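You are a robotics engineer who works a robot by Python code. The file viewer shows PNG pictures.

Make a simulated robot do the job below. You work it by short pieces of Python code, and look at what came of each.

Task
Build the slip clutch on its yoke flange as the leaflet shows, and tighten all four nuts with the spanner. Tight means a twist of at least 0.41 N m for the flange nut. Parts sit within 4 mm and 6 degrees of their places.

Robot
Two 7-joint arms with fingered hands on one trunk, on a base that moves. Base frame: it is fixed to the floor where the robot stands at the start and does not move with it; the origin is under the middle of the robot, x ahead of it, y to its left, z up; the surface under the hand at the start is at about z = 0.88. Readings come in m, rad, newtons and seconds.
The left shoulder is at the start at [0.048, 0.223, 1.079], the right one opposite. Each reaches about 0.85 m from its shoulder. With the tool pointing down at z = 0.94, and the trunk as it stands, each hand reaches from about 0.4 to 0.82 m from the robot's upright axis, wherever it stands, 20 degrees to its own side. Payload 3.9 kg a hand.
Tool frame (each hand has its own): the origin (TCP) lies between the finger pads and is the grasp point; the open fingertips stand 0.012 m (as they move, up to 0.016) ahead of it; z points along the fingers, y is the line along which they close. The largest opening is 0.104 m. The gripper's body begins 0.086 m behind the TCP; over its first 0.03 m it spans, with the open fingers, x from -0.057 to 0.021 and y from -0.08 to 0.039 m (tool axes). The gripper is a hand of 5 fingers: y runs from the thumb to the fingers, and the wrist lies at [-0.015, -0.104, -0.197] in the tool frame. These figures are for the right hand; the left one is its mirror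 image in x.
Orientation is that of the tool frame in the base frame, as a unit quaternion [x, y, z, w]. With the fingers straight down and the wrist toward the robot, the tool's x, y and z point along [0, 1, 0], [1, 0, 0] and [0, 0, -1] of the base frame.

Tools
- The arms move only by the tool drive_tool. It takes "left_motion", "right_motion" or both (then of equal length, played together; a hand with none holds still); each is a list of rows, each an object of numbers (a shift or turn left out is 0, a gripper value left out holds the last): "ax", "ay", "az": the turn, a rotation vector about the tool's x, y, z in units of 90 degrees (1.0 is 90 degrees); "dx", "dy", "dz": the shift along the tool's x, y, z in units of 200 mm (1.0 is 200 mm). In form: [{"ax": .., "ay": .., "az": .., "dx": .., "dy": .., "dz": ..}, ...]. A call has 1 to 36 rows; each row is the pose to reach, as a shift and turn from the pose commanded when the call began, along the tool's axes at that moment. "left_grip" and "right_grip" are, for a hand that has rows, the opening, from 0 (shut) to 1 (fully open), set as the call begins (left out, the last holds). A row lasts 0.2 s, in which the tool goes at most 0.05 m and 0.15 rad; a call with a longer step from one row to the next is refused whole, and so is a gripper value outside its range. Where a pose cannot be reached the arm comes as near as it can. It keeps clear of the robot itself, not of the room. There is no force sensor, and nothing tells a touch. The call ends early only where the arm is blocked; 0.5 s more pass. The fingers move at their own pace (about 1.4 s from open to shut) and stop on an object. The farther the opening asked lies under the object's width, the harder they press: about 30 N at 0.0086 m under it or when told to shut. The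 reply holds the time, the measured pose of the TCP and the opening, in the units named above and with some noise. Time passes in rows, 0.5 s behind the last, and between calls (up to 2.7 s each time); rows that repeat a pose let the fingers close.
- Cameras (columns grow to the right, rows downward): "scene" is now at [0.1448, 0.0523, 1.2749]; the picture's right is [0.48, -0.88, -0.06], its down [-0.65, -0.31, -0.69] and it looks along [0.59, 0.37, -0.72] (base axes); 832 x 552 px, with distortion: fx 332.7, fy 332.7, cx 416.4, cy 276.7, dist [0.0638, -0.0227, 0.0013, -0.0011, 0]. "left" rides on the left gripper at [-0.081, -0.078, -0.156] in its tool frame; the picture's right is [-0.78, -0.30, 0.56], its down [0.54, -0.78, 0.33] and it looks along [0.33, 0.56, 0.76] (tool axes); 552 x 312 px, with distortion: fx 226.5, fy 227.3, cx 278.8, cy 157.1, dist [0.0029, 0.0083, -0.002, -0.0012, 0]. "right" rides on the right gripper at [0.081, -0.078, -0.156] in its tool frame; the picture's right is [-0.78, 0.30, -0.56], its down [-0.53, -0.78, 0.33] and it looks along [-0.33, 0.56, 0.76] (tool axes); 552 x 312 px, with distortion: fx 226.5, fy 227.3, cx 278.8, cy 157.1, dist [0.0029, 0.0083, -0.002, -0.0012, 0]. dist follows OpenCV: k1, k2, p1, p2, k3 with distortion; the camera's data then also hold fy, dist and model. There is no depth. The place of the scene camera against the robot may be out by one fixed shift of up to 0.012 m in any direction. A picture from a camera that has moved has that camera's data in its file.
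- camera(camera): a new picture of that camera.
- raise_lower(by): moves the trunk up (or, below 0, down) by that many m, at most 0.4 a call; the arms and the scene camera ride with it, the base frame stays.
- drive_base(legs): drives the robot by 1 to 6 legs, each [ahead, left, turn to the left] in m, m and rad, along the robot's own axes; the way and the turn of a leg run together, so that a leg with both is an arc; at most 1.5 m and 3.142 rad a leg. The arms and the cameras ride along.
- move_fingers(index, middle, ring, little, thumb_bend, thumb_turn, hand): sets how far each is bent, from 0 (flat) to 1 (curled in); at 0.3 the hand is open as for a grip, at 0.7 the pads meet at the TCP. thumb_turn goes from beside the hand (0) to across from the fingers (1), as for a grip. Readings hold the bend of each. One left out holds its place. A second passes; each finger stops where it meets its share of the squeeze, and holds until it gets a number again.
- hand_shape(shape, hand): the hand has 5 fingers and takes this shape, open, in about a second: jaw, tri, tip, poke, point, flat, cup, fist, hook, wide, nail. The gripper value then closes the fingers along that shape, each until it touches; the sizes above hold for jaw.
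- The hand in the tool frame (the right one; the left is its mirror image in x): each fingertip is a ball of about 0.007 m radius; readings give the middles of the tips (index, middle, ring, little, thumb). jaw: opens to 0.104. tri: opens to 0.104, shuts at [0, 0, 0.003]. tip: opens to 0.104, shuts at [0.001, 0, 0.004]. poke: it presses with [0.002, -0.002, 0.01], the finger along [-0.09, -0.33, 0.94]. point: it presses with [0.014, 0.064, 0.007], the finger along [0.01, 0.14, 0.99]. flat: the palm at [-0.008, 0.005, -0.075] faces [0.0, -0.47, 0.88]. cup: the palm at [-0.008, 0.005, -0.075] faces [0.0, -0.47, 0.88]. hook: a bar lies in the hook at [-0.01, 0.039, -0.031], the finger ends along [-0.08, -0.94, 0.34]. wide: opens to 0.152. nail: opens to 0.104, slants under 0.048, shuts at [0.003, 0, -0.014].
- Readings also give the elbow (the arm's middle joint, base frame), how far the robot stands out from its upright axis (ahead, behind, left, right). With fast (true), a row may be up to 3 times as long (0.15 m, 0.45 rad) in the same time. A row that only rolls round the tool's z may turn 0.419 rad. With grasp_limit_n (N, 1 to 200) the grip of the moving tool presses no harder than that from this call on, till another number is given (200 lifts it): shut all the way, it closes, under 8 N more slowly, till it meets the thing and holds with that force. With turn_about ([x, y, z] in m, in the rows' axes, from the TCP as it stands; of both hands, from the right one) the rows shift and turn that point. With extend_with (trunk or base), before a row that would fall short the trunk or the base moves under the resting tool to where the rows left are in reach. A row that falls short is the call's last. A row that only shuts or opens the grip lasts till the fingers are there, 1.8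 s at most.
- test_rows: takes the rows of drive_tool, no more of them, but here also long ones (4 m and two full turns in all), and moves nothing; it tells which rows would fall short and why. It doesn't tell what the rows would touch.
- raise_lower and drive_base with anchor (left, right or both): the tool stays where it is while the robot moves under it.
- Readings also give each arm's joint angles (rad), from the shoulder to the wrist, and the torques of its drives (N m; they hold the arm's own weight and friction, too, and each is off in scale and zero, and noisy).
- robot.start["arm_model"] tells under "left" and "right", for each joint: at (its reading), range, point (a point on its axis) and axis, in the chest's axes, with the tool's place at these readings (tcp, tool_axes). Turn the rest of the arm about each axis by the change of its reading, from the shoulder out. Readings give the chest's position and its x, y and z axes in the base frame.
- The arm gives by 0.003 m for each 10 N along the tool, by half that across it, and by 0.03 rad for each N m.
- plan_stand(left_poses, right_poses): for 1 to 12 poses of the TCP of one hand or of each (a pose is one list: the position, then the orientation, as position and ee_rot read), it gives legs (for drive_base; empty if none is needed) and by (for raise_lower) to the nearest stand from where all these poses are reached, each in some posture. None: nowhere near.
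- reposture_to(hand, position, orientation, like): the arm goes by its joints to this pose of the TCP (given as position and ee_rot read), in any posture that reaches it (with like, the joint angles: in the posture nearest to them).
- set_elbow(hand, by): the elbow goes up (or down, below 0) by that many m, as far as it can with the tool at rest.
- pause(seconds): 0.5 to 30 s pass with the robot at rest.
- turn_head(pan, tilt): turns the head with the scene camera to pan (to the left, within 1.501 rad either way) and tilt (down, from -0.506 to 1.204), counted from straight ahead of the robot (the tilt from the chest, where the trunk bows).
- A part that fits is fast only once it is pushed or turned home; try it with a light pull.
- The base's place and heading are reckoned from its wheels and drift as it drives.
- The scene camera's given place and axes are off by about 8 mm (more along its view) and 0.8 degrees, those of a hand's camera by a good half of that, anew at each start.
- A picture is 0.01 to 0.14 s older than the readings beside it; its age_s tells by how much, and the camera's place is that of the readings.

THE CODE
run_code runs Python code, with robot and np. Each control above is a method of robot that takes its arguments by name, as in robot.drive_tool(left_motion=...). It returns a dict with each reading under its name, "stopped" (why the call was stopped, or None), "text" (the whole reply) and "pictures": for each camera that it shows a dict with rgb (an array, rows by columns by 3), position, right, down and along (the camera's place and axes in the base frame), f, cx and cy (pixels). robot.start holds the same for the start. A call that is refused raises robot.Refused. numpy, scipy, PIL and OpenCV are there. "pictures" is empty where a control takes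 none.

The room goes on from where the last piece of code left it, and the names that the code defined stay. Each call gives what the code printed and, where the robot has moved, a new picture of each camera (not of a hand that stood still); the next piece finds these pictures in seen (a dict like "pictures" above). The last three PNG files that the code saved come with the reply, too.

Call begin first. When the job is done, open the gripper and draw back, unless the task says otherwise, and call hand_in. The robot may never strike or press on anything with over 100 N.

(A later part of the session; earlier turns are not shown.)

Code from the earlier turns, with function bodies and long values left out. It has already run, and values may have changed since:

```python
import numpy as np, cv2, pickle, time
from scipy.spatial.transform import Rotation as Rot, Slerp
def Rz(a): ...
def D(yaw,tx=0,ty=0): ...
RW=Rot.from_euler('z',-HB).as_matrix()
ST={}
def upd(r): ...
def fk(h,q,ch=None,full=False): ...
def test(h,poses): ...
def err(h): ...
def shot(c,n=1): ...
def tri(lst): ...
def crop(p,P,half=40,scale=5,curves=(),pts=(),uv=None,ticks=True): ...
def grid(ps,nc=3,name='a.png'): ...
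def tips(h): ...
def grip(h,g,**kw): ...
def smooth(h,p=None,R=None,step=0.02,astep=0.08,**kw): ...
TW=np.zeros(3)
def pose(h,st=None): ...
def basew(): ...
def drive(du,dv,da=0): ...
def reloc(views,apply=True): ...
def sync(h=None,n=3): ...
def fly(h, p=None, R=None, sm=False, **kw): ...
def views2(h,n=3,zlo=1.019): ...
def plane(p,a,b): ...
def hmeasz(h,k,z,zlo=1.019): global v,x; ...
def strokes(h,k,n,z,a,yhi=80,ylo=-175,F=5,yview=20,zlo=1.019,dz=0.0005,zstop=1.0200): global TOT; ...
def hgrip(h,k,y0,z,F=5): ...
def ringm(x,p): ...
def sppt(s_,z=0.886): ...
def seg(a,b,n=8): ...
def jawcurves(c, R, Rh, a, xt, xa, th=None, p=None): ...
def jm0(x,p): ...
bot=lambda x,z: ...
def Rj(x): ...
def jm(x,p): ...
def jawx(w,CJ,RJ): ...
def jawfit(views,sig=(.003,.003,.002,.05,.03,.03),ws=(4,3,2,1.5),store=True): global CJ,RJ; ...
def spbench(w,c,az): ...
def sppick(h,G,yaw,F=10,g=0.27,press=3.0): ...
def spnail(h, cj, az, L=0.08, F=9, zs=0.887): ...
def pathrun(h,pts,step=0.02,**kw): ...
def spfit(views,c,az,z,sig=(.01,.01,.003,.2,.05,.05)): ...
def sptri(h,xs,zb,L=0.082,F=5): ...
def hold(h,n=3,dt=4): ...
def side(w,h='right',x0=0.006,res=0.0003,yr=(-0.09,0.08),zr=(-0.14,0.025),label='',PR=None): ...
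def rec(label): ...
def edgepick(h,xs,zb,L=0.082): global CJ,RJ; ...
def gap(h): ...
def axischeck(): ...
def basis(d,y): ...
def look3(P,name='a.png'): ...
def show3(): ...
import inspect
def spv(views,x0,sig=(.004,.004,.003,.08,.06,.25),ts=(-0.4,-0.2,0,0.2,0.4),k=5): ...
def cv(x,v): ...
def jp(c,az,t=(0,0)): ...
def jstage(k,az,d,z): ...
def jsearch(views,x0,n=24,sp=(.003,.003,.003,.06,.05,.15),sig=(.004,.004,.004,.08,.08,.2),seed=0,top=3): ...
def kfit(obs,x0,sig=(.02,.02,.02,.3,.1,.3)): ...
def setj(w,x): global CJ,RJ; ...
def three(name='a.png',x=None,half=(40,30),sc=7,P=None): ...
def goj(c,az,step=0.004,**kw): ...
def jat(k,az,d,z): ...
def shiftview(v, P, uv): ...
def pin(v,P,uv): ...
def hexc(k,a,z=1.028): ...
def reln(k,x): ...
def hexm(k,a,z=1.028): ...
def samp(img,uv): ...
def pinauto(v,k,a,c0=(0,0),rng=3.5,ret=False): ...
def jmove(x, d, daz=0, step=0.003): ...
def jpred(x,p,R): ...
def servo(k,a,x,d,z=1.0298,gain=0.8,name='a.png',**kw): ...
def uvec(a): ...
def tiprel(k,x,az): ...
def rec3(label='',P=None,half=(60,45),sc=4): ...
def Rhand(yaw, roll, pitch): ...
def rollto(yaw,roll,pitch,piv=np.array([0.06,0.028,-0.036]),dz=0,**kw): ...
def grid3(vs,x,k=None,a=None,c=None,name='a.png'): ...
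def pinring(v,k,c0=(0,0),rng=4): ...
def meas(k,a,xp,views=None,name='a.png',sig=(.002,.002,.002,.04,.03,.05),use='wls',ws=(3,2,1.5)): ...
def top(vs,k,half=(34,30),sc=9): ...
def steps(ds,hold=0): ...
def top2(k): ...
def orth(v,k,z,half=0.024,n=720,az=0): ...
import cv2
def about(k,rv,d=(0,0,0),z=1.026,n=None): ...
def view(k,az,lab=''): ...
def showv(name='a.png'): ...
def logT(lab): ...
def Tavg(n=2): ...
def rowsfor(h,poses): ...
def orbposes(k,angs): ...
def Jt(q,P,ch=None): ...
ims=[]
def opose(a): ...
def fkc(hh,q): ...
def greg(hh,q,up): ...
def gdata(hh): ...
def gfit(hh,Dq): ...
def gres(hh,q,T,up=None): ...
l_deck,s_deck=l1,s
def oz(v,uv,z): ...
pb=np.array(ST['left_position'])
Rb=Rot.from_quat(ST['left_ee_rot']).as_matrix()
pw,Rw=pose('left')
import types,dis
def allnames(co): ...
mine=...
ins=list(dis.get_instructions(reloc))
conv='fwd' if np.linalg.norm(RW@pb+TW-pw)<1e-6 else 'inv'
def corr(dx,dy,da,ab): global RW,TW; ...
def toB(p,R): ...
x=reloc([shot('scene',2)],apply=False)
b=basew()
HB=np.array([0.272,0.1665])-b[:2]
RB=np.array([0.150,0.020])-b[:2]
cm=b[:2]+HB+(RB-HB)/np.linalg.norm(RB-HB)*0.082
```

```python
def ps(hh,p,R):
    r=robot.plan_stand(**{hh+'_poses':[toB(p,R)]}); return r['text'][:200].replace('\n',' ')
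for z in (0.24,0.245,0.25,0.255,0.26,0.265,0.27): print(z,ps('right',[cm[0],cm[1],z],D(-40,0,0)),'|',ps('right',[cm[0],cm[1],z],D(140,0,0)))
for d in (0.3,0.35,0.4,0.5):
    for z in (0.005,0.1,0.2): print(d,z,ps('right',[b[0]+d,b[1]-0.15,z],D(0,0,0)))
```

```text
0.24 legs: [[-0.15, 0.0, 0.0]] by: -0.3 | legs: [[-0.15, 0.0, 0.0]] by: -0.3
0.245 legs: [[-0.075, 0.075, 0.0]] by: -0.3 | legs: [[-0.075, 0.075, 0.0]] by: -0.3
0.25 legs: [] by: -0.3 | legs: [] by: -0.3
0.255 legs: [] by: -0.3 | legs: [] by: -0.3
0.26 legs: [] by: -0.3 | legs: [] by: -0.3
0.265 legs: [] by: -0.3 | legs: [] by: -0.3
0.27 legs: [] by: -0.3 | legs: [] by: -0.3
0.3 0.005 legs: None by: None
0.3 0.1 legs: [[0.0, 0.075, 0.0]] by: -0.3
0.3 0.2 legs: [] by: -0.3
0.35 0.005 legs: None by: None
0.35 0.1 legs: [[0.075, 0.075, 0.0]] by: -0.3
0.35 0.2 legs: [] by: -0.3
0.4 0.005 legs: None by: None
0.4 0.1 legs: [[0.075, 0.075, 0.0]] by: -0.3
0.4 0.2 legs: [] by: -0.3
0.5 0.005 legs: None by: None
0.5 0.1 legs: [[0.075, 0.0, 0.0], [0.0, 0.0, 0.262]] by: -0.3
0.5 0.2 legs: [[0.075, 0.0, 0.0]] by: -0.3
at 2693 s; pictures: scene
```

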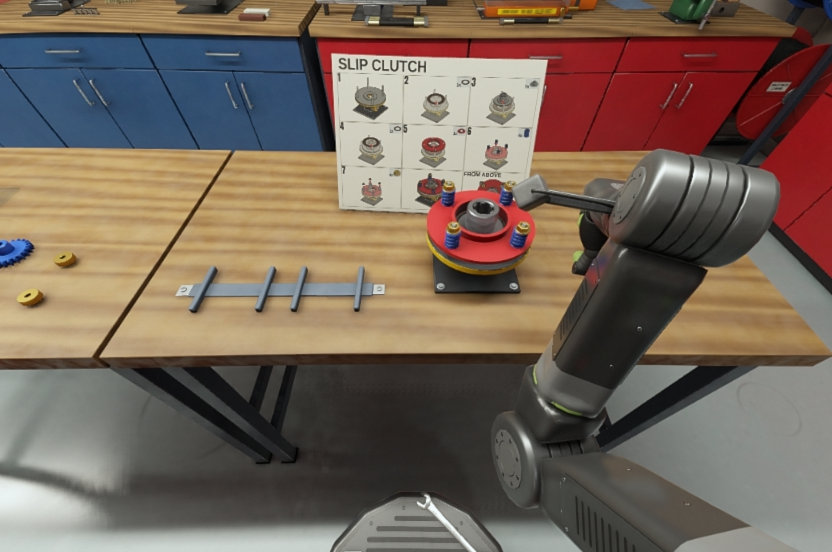

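```python
smooth('left',[0.30,0.70,1.17],D(60,-10,0),step=0.045,astep=0.13); smooth('left',[0.42,0.45,1.17],D(-10,0,0),step=0.045,astep=0.13); print(err('left'))
s0=shot('scene',2)
drive(-0.03,-0.12); s1=shot('scene',2); print(basew(),ST['stands out'])
grid([crop(v,None,(55,40),7,uv=(440,510)) for v in (s0,s1)],2)
```

```text
(array([ 2.082 , -0.8776,  1.7   ]), array([-0.0605,  0.0973,  0.2246]))
drive None [ 0.0063  0.0646 -0.0078]
[ 0.0063  0.0646 -0.0078] [0.493, 0.361, 0.576, 0.288]
at 2702 s; pictures: scene, right, left, a.png
```

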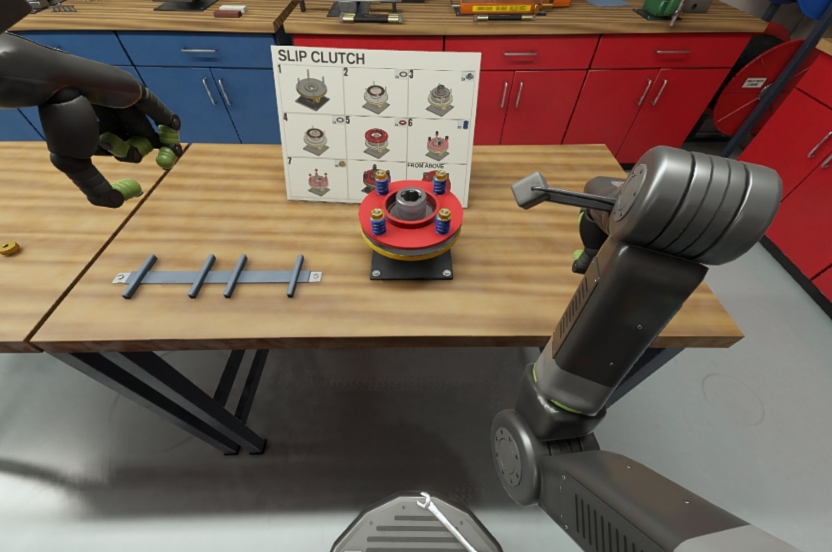

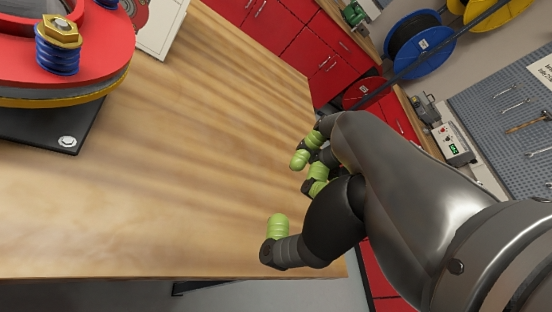

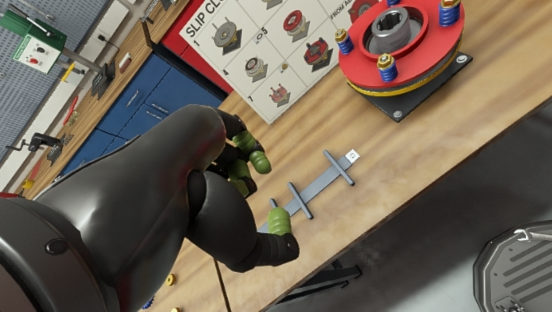

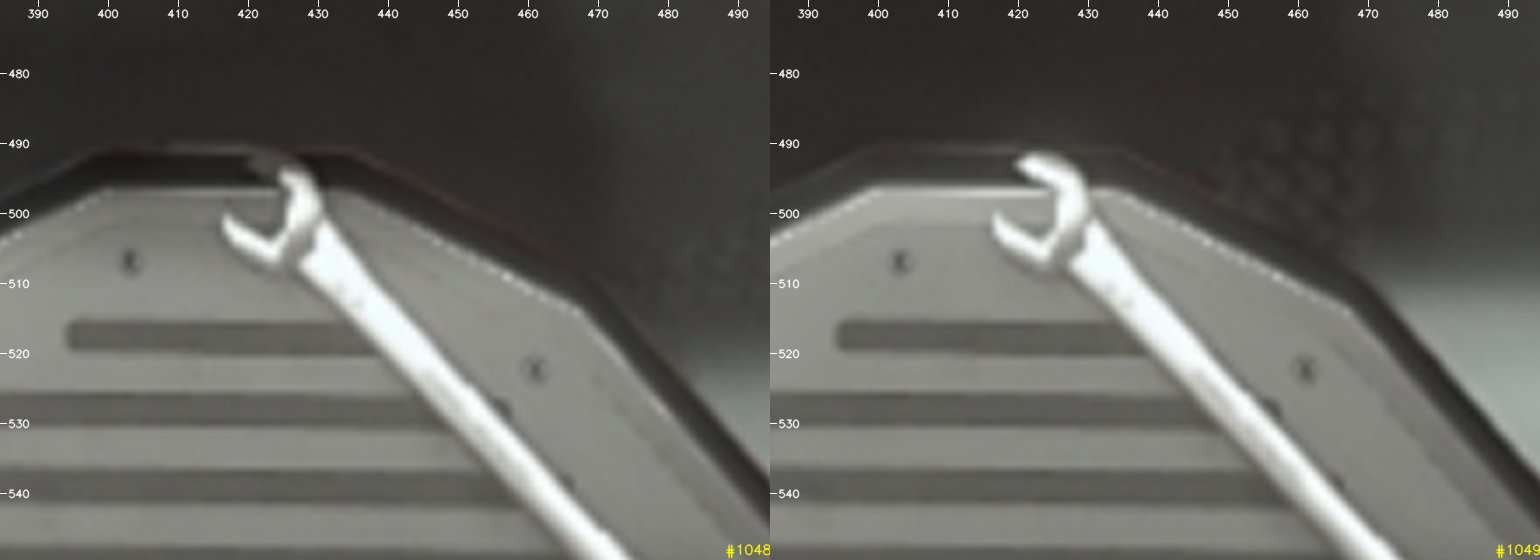

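```python
drive(0,-0.5); drive(0,-0.65)
s1=shot('scene',2)
upd(robot.turn_head(pan=-1.5,tilt=0.8)); s2=shot('scene',1)
upd(robot.turn_head(pan=1.5,tilt=0.8)); s3=shot('scene',1)
upd(robot.turn_head(pan=0,tilt=0.85))
grid([s3['rgb'],s2['rgb']],2); print(basew(),ST['stands out'])
```

```text
drive None [ 0.0063 -0.4491 -0.0048]
drive None [-0.0028 -1.1004 -0.0248]
[-0.0028 -1.1    -0.0248] [0.493, 0.361, 0.576, 0.288]
at 2716 s; pictures: scene, right, left, a.png
```

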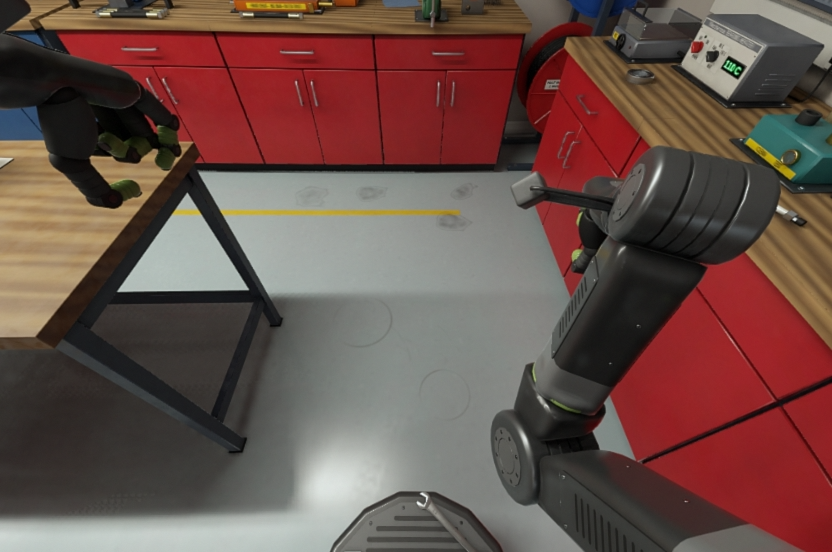

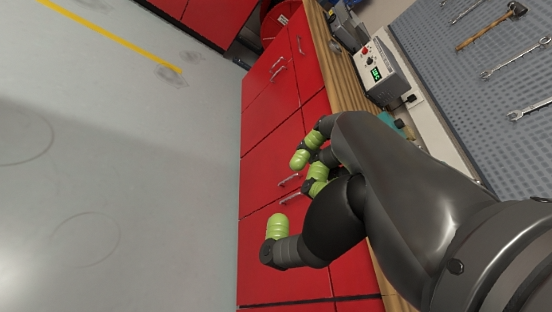

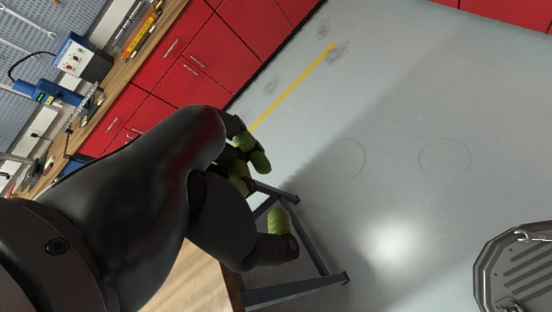

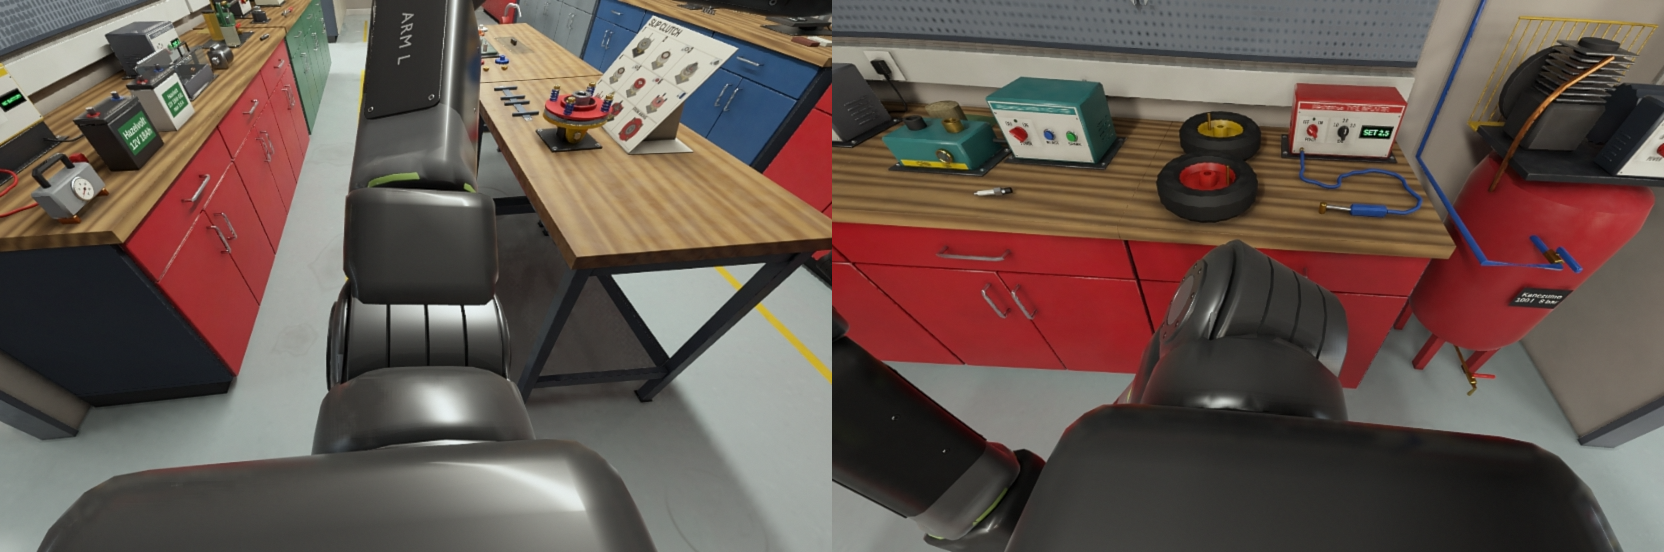

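```python
drive(-0.22,0)
def Lp(x,y,z):
    b=basew(); return np.r_[b[:2],0]+Rz(np.degrees(b[2]))@np.array([x,y,z])
def Lq(p):
    b=basew(); return Rz(-np.degrees(b[2]))@(np.array(p)-np.r_[b[:2],0])
def LD(yaw,tx=0,ty=0): return D(yaw+np.degrees(basew()[2]),tx,ty)
def repo(hh,p,R,like=None):
    q=toB(p,R); kw={} if like is None else dict(like=[float(a) for a in like])
    r=upd(robot.reposture_to(hand=hh,position=q[:3],orientation=q[3:],**kw)); sync(); print(hh,np.round(ST[hh+'_joint angles'],2),Lq(pose(hh)[0]).round(3)); return r
repo('right',Lp(0.48,-0.25,0.95),LD(10),like=[1.08,1.0,-1.28,1.9,0.9,-0.7,0.6])
smooth('left',Lp(0.48,0.25,0.95),LD(-10),step=0.045)
r=upd(robot.raise_lower(by=-0.18)); sync(); print(r['stopped'],ST['chest position'],ST['chest axes'],ST['trunk travel left (down, up)'],ST['stands out'],Lq(pose('right')[0]))
```

```text
drive None [-0.2232 -1.1028 -0.0218]
right [ 1.3   1.1  -1.38  2.02  0.95 -1.09  0.85] [ 0.48  -0.249  0.95 ]
None [0.1292, -1.1098, 1.0087] [[0.9387, 0.2486, -0.2387], [-0.256, 0.9667, 0.0001], [0.2308, 0.061, 0.9711]] [-0.131, 0.261] [0.545, 0.438, 0.576, 0.589] [ 0.481  -0.2502  0.7709]
at 2727 s; pictures: scene, right, left
```

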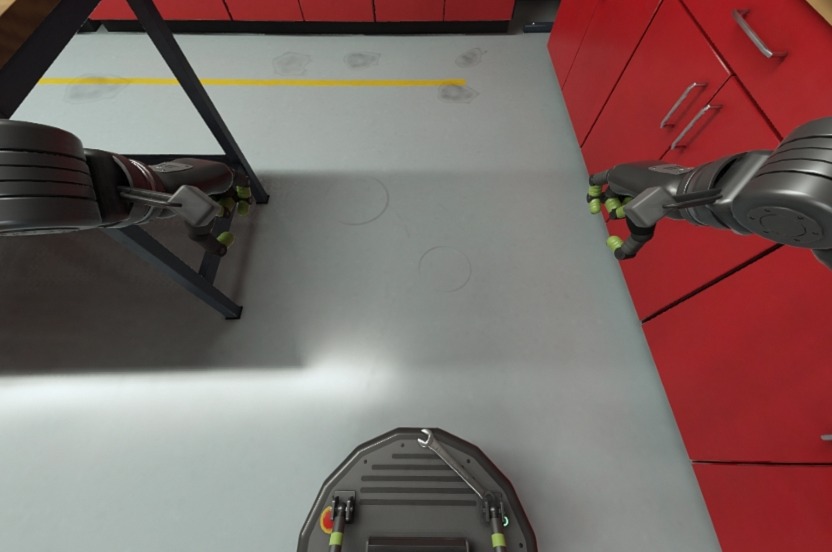

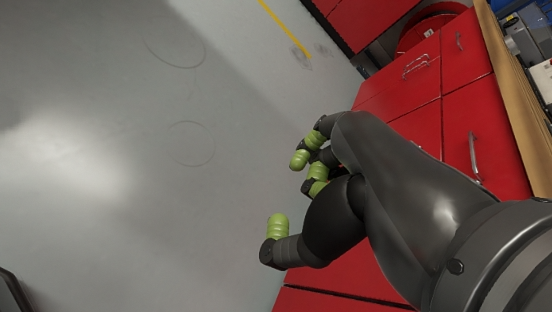

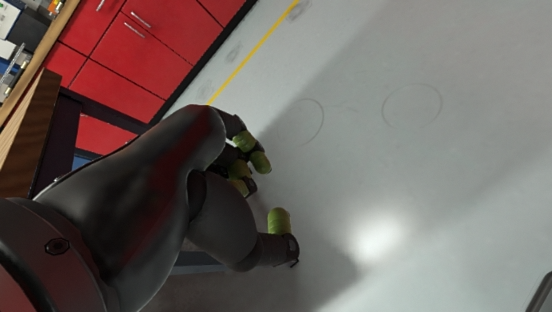

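```python
r=upd(robot.raise_lower(by=-0.11)); sync(); print(r['stopped'],ST['chest position'],ST['chest axes'],ST['trunk travel left (down, up)'],ST['stands out'],Lq(pose('right')[0]))
for hh,p,R in (('right',Lp(0.33,-0.17,0.42),LD(40)),('left',Lp(0.33,0.12,0.42),LD(-50))):
    print(test(hh,[(p,R)]).split('\n')[0] if isinstance(test(hh,[(p,R)]),str) else '')
```

```text
None [0.1929, -1.0936, 0.8739] [[0.8564, 0.2268, -0.4637], [-0.256, 0.9667, 0.0], [0.4483, 0.1187, 0.886]] [-0.021, 0.371] [0.544, 0.463, 0.6, 0.595] [ 0.4792 -0.2485  0.663 ]
right hand would fall short: row 1 (row 1: joint 4 at its end (1 is at the shoulder); short by 0.265 m and 0.471 rad; another posture of the arm reaches the last pose; with extend_with the robot looks for a place from which the rows are in reach)
left hand would fall short: row 1 (row 1: joint 4 at its end (1 is at the shoulder); short by 0.288 m and 0.628 rad; another posture of the arm reaches the last pose; with extend_with the robot looks for a place from which the rows are in reach)
at 2729 s; pictures: scene, right, left
```

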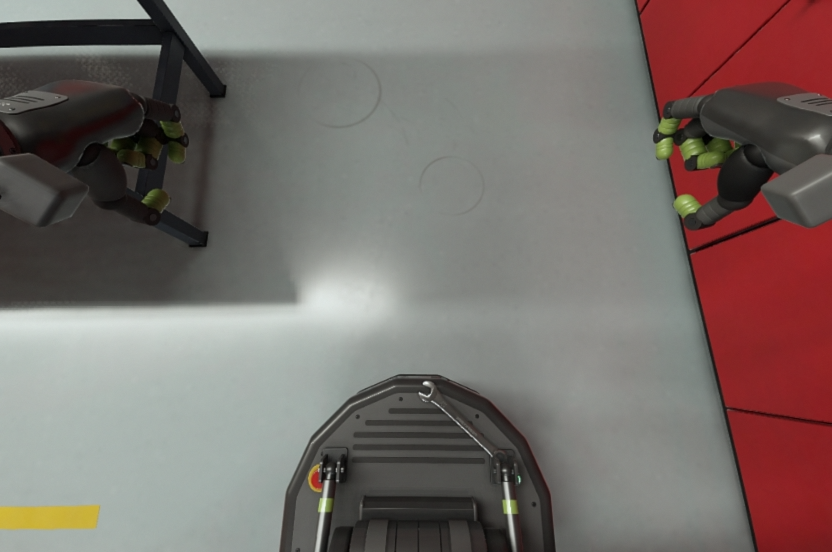

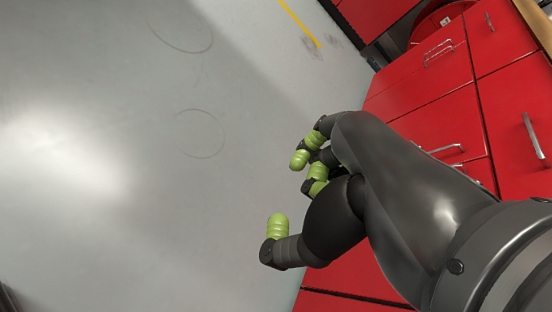

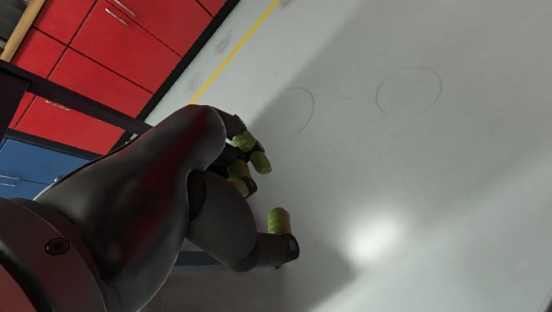

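```python
smooth('right',Lp(0.52,-0.25,0.42),LD(30),step=0.04,astep=0.12); print(err('right'))
smooth('right',Lp(0.30,-0.19,0.38),LD(120),step=0.04,astep=0.12); print(err('right'),np.round(ST['right_joint angles'],2))
smooth('left',Lp(0.52,0.25,0.42),LD(-30),step=0.04,astep=0.12); print(err('left'))
smooth('left',Lp(0.30,0.06,0.36),LD(-85),step=0.04,astep=0.12); print(err('left'),np.round(ST['left_joint angles'],2))
w=shot('right',3); l1=shot('left',3); s=shot('scene',3)
grid([cv2.resize(v['rgb'],(966,546),interpolation=cv2.INTER_CUBIC) for v in (w,l1)],2)
```

```text
(array([ 1.0956, -0.8593, -3.2   ]), array([-0.0894,  0.0718,  0.1721]))
(array([ 1.0637, -3.9434, -2.4   ]), array([0.1139, 0.0125, 0.1665])) [ 0.75  1.06 -1.07  2.05  1.42 -1.04 -1.42]
(array([-1.3246, -0.6086, -1.3   ]), array([-0.0593,  0.4687, -0.1258]))
STOP None ['left hand out of reach, approached as far as the arm can: row 8 (row 8: joint 1, 2 at its end (1 is at the shoulder); short by 0.02 m and 0.052 rad)']
(array([0., 0., 0.]), array([0., 0., 0.])) [-1.16  2.56  0.43  2.14 -0.48 -0.55  1.79]
at 2741 s; pictures: scene, right, left, a.png
```

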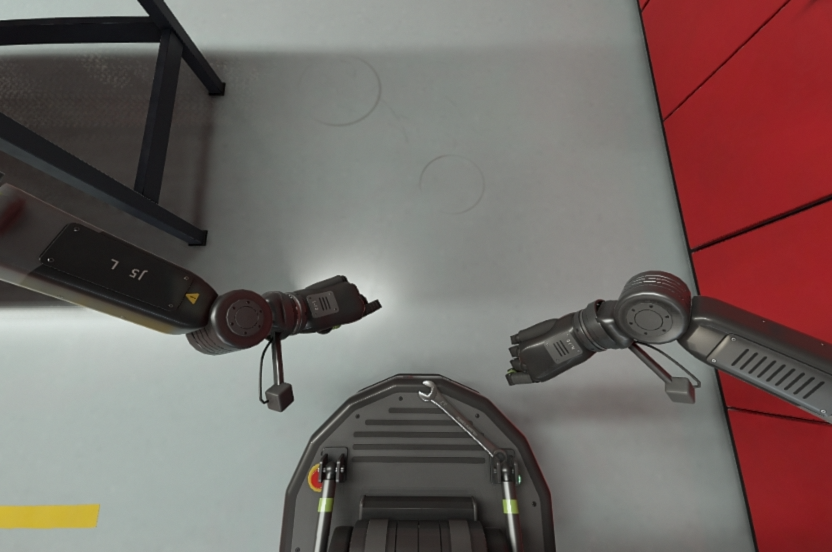

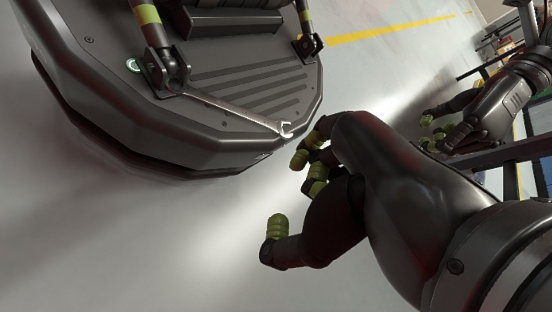

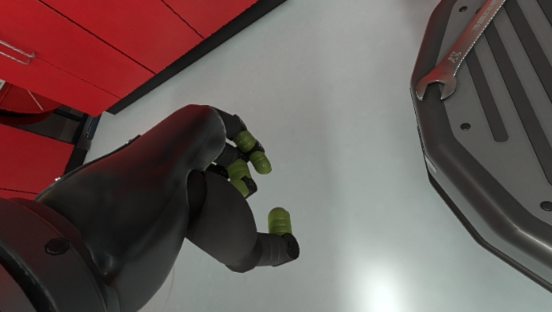

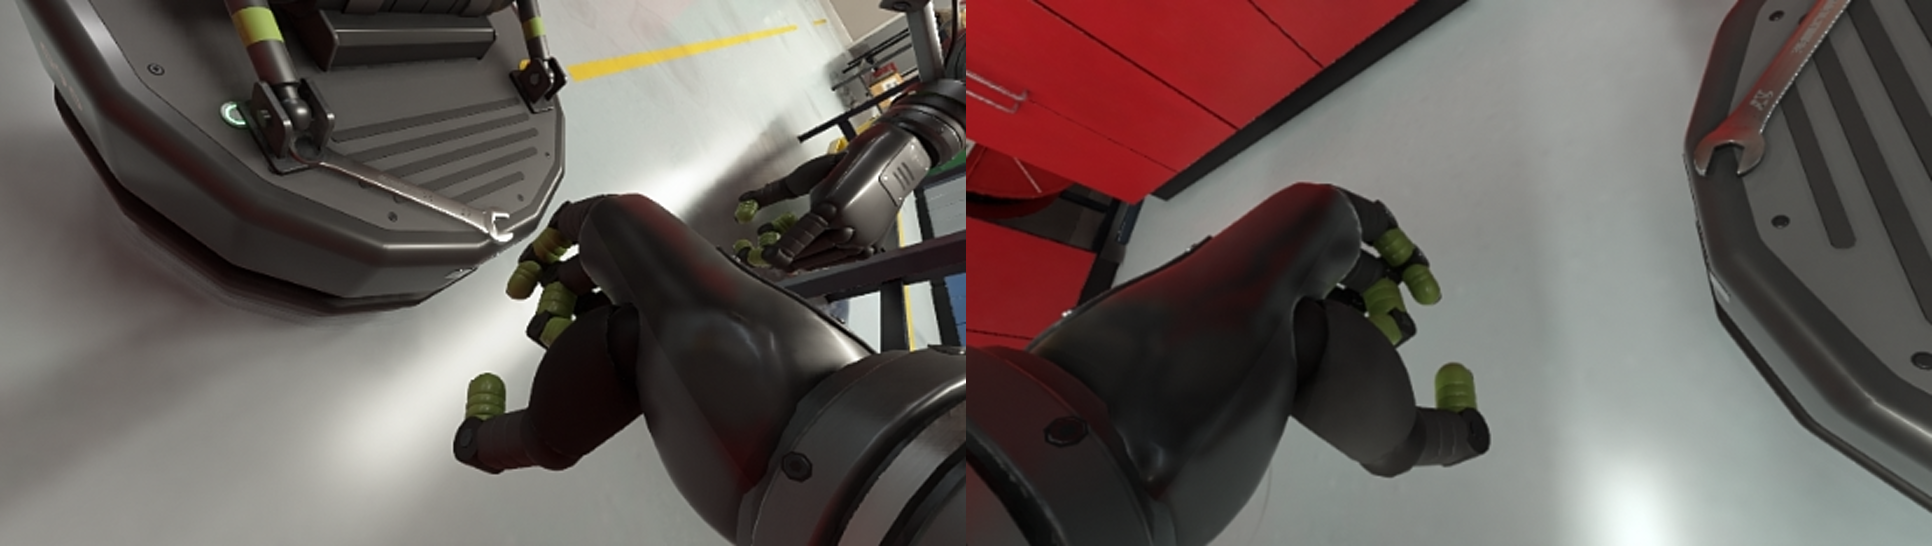

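```python
grid([crop(w,None,(90,55),6,uv=(225,105)),crop(l1,None,(55,55),6,uv=(465,75)),crop(s,None,(60,55),6,uv=(460,425))],2)
```

```text
at 2741 s; pictures: none, as the robot has not moved
```

```python
im=crop(w,None,(90,55),6,uv=(225,105)); print(type(im),getattr(im,'shape',None))
grid([im,crop(l1,None,(55,55),6,uv=(465,75))],2,'z1.png'); grid([crop(s,None,(60,55),7,uv=(460,425))],1,'z2.png')
import os; print(os.path.getsize('z1.png'),os.path.getsize('a.png'))
```

```text
<class 'numpy.ndarray'> (660, 1080, 3)
685796 971928
at 2741 s; pictures: z2.png
```

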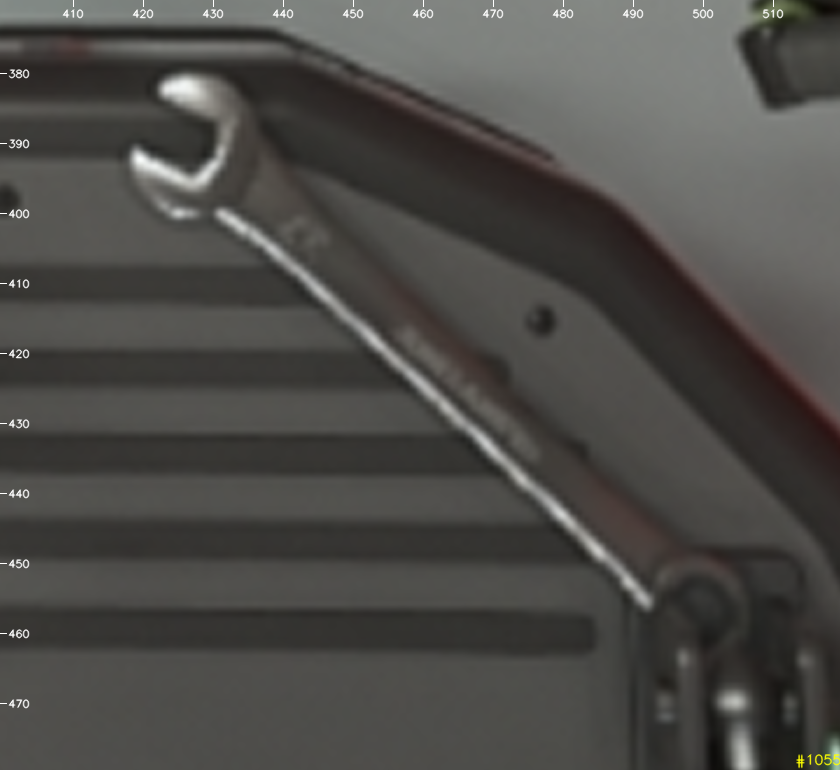

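View /workdir/runs/start0/z1.png

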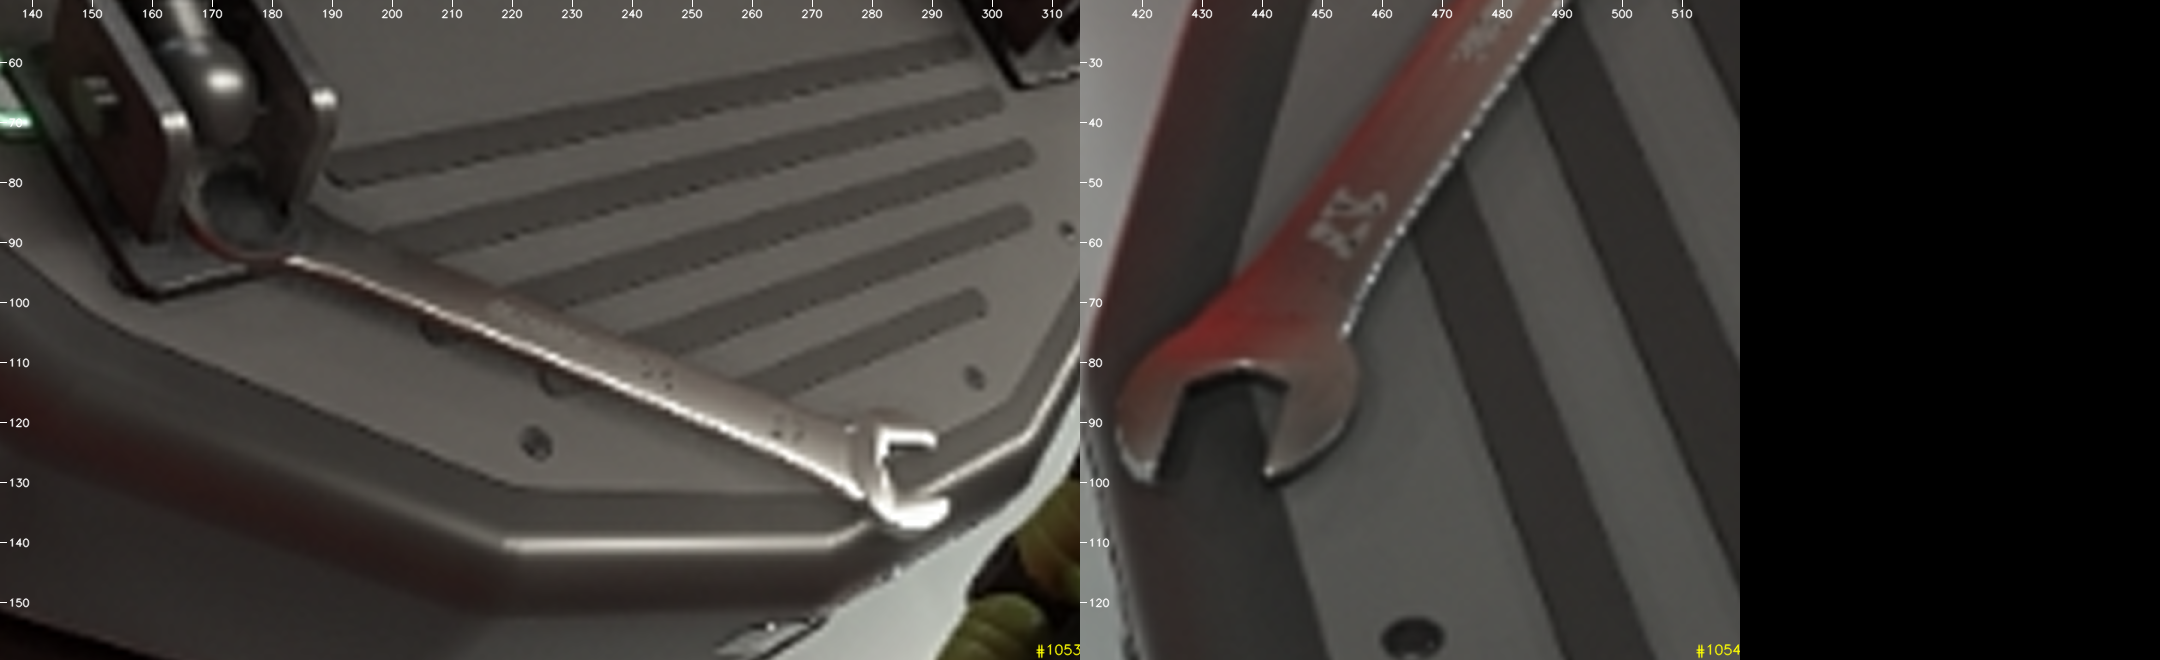

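```python
for n,l in (('front tip',[(w,(292,133.5)),(l1,(422,98)),(s,(422.5,382))]),('inner tip',[(w,(290,122.5)),(l1,(441,98.5)),(s,(418.5,391))]),('screwB',[(w,(297,112.5)),(l1,(465,126)),(s,(400.5,398))]),('screwA',[(w,(224,123.5)),(l1,(463,9.5)),(s,(477,415))]),('ring',[(w,(175.5,83.5)),(s,(499,456))])):
    X,res=tri(l); print(n,Lq(X).round(4),res)
print((tips('right')*1e3).round(0).tolist(),ST['right_width'])
def tst(hh,poses):
    return robot.test_rows(**{hh+'_motion':rowsfor(hh,poses)})['text']
p0=Lp(0.183,-0.085,0.30)
poses=[(Lp(0.24,-0.14,0.34),LD(130)),(p0,LD(140))]+[(p0-[0,0,d],LD(140)) for d in np.arange(0.03,0.09,0.004)]
print(tst('right',poses)); print([round(q[0][2],3) for q in poses])
```

```text
front tip [ 0.2515 -0.0081  0.2533] [array([-0.7, -0.3]), array([-0.2, -0.4]), array([-0.9, -0.5])]
inner tip [0.234  0.0003 0.2548] [array([-0.3,  0.5]), array([ 0.2, -0.5]), array([-1.1, -0.5])]
screwB [0.2205 0.0376 0.2496] [array([-0.7, -0.1]), array([ 0.1, -0.5]), array([-1.3, -0.8])]
screwA [ 0.1893 -0.1183  0.2487] [array([-0.7, -0. ]), array([-0.1, -0.5]), array([-1.3, -0.6])]
ring [ 0.1188 -0.1578  0.2606] [array([-0.2, -0.3]), array([-0.2, -0.4])]
[[1.0, 28.0, -14.0], [-10.0, -4.0, -47.0], [-26.0, -7.0, -55.0], [-36.0, -8.0, -62.0], [1.0, -28.0, -14.0]] 0.0416
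right hand would fall short: row 10, 11, 12, 13, 14, 15, 16, 17 (row 10: the arm would meet the robot's body; short by 0.006 m and 0.0 rad; no clear posture reaches the last pose from here; it does with the base 0.0 m ahead and 0.2 to the left; with extend_with the robot looks for a place from which the rows are in reach)
right fingertips at the last pose, as now bent (base frame): [[0.261, -1.147, 0.226], [0.294, -1.151, 0.259], [0.304, -1.138, 0.267], [0.31, -1.128, 0.274], [0.312, -1.17, 0.227]]
[np.float64(0.34), np.float64(0.3), np.float64(0.27), np.float64(0.266), np.float64(0.262), np.float64(0.258), np.float64(0.254), np.float64(0.25), np.float64(0.246), np.float64(0.242), np.float64(0.238), np.float64(0.234), np.float64(0.23), np.float64(0.226), np.float64(0.222), np.float64(0.218), np.float64(0.214)]
at 2741 s; pictures: scene
```

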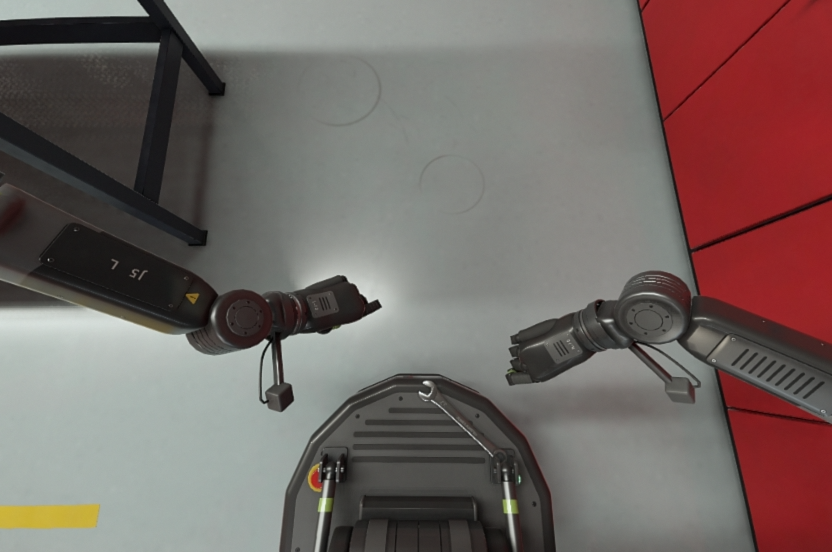

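```python
h='right'
ZD=0.2478
ringL=np.array([0.1188,-0.1578,0]); azL=48.6
cmL=ringL+0.1015*uvec(azL); print(cmL)
grip(h,0.27,grasp_limit_n=10)
smooth(h,Lp(0.22,-0.115,0.33),LD(azL+90),step=0.03); smooth(h,Lp(cmL[0],cmL[1],0.285),LD(azL+90),step=0.02); print(err(h),(tips(h)*1e3).round(0).tolist())
try:
    repo('left',Lp(0.36,0.10,0.36),LD(-100),like=[-0.75,1.06,1.07,2.05,-1.42,-1.04,1.42])
except robot.Refused as e: print(e)
w=shot('right',3); l1=shot('left',3); s=shot('scene',3)
def spL(ring,az,z):
    # outline of the handle and head in local coordinates
    a=uvec(az); n=uvec(az+90); L=np.linspace(0.02,0.16,15)[:,None]; t=np.linspace(0,2*np.pi,24)[:,None]; o=np.array([ring[0],ring[1],z])
    cs=[o+a*L+n*0.0075,o+a*L-n*0.0075,o+0.1835*a+0.003*n+0.0194*(a*np.cos(t)+n*np.sin(t)),o+0.0135*(a*np.cos(t)+n*np.sin(t))+[0,0,0.002]]
    return [np.array([Lp(*q) for q in c_]) for c_ in cs]
cs=spL(ringL,azL,ZD+0.007); Pc=Lp(cmL[0],cmL[1],0.255)
grid([crop(w,Pc,(110,75),4,curves=cs,pts=[Pc]),crop(l1,Pc,(110,75),4,curves=cs,pts=[Pc])],2,'z3.png')
```

```text
[ 0.1859 -0.0817  0.    ]
(array([-1.9154, -1.8159, -1.1   ]), array([ 0.2083,  0.5337, -0.0137])) [[3.0, 22.0, -14.0], [-10.0, -4.0, -47.0], [-26.0, -7.0, -55.0], [-37.0, -8.0, -62.0], [2.0, -22.0, -15.0]]
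left [ 0.7   0.75 -0.94  1.94 -2.    1.03  2.15] [0.36  0.1   0.359]
at 2749 s; pictures: scene, right, left, z3.png
```

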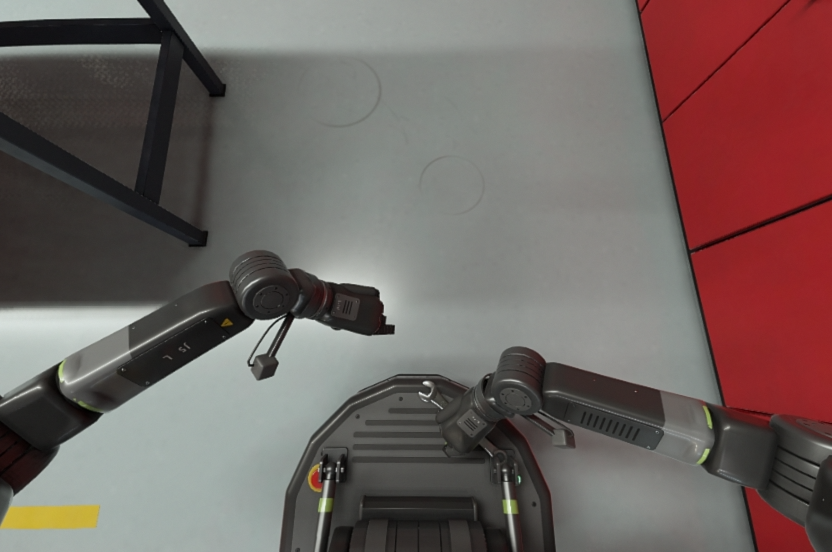

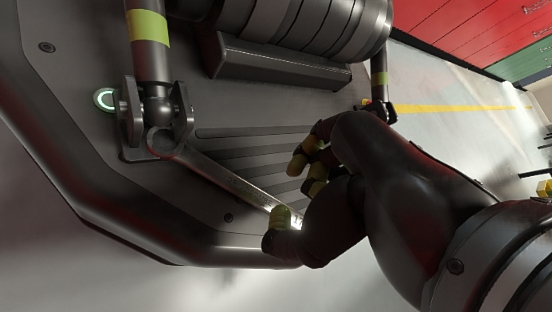

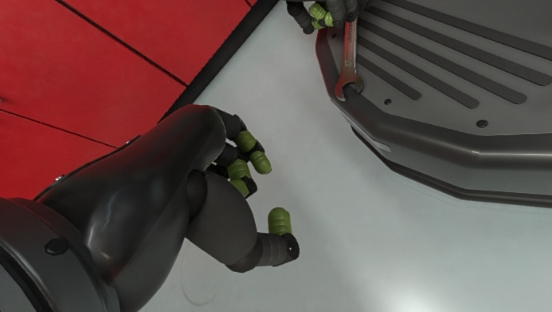

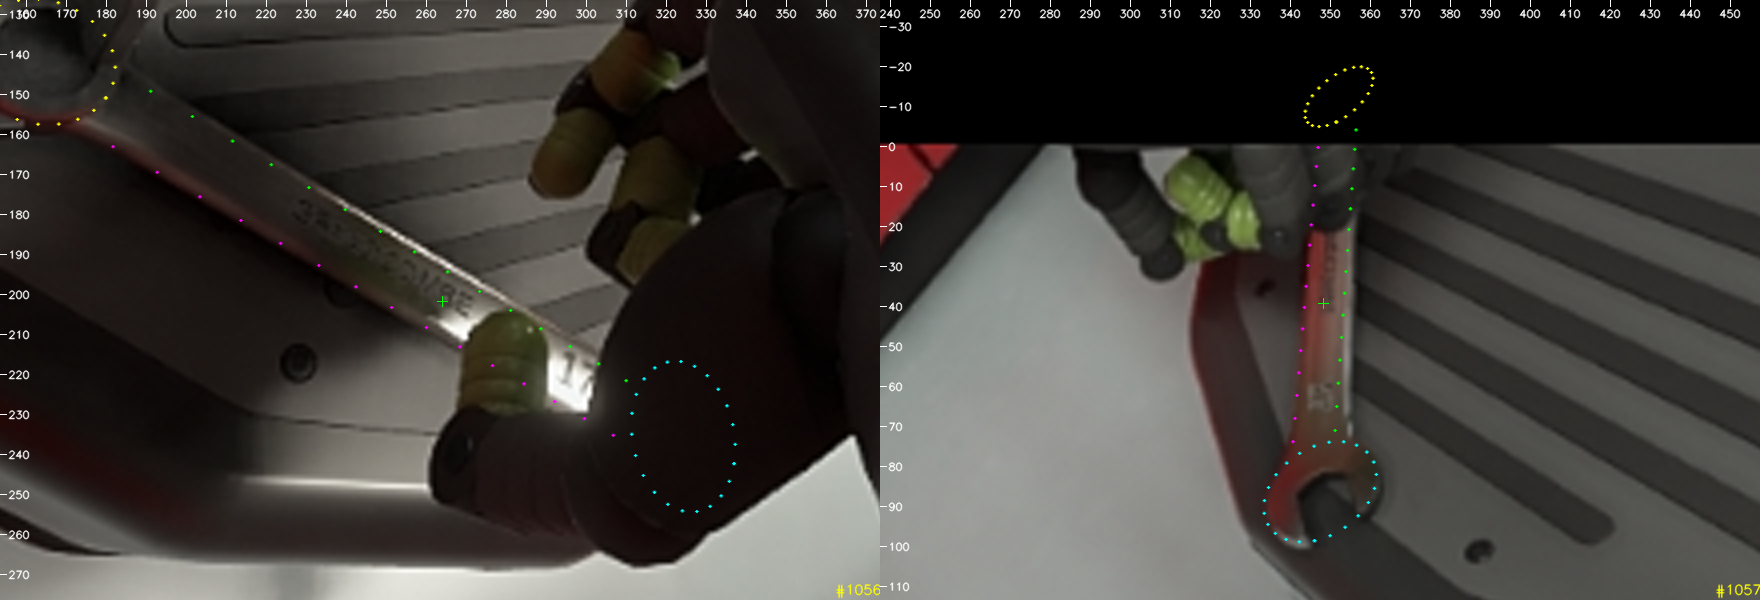

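```python
smooth('left',Lp(0.345,0.045,0.33),LD(-110,-15),step=0.02); print(err('left'))
ringL=ringL+0.0012*uvec(azL+90); cmL=ringL+0.1015*uvec(azL); Pc=Lp(cmL[0],cmL[1],0.253)
def two(lab='',P=None,half=(45,34),sc=7):
    w=shot('right',2); l1=shot('left',2); P=pose(h)[0] if P is None else P
    print(lab,'TCP',Lq(pose(h)[0]).round(4),'w',ST['right_width'],(tips(h)[[0,4]]*1e3).round(0).tolist(),'Fz %.1f'%wrench(h,pose(h)[0])[2])
    ims.append([crop(w,P,half,sc),crop(l1,P,half,sc)]); return w,l1
def wrench(hh,P):
    q=np.array(ST[hh+'_joint angles']); Pt,Rt,pts_,axs=fk(hh,q,None,True); J=np.array([np.cross(a,P-x_) for a,x_ in zip(axs,pts_)])
    dT=gres(hh,q,ST[hh+'_joint torques']); wt=np.array([1,1,1.4,1.4,3,3,5.]); return np.linalg.lstsq(J*wt[:,None],dT*wt,rcond=None)[0]
ims=[]
e=err(h)[0]/1e3; off=np.array([-e[0],-e[1],0])*0.7
smooth(h,Lp(cmL[0],cmL[1],0.262)+off,LD(azL+90),step=0.008); two('262',Pc)
smooth(h,Lp(cmL[0],cmL[1],0.252)+off,LD(azL+90),step=0.003); two('252',Pc)
smooth(h,Lp(cmL[0],cmL[1],0.247)+off,LD(azL+90),step=0.002); two('247',Pc); print(err(h))
showv()
```

```text
(array([0.9453, 0.637 , 0.2   ]), array([-0.208 , -0.0245, -0.0881]))
262 TCP [ 0.1873 -0.0804  0.2619] w 0.0281 [[3.0, 22.0, -14.0], [2.0, -22.0, -15.0]] Fz -0.9
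252 TCP [ 0.1864 -0.08    0.2522] w 0.0281 [[3.0, 22.0, -14.0], [2.0, -22.0, -15.0]] Fz -2.0
247 TCP [ 0.1864 -0.0814  0.2474] w 0.0281 [[3.0, 22.0, -14.0], [2.0, -22.0, -15.0]] Fz -0.8
(array([ 1.3553, -0.513 ,  0.4   ]), array([ 0.1104,  0.0307, -0.0137]))
at 2755 s; pictures: scene, right, left, a.png
```

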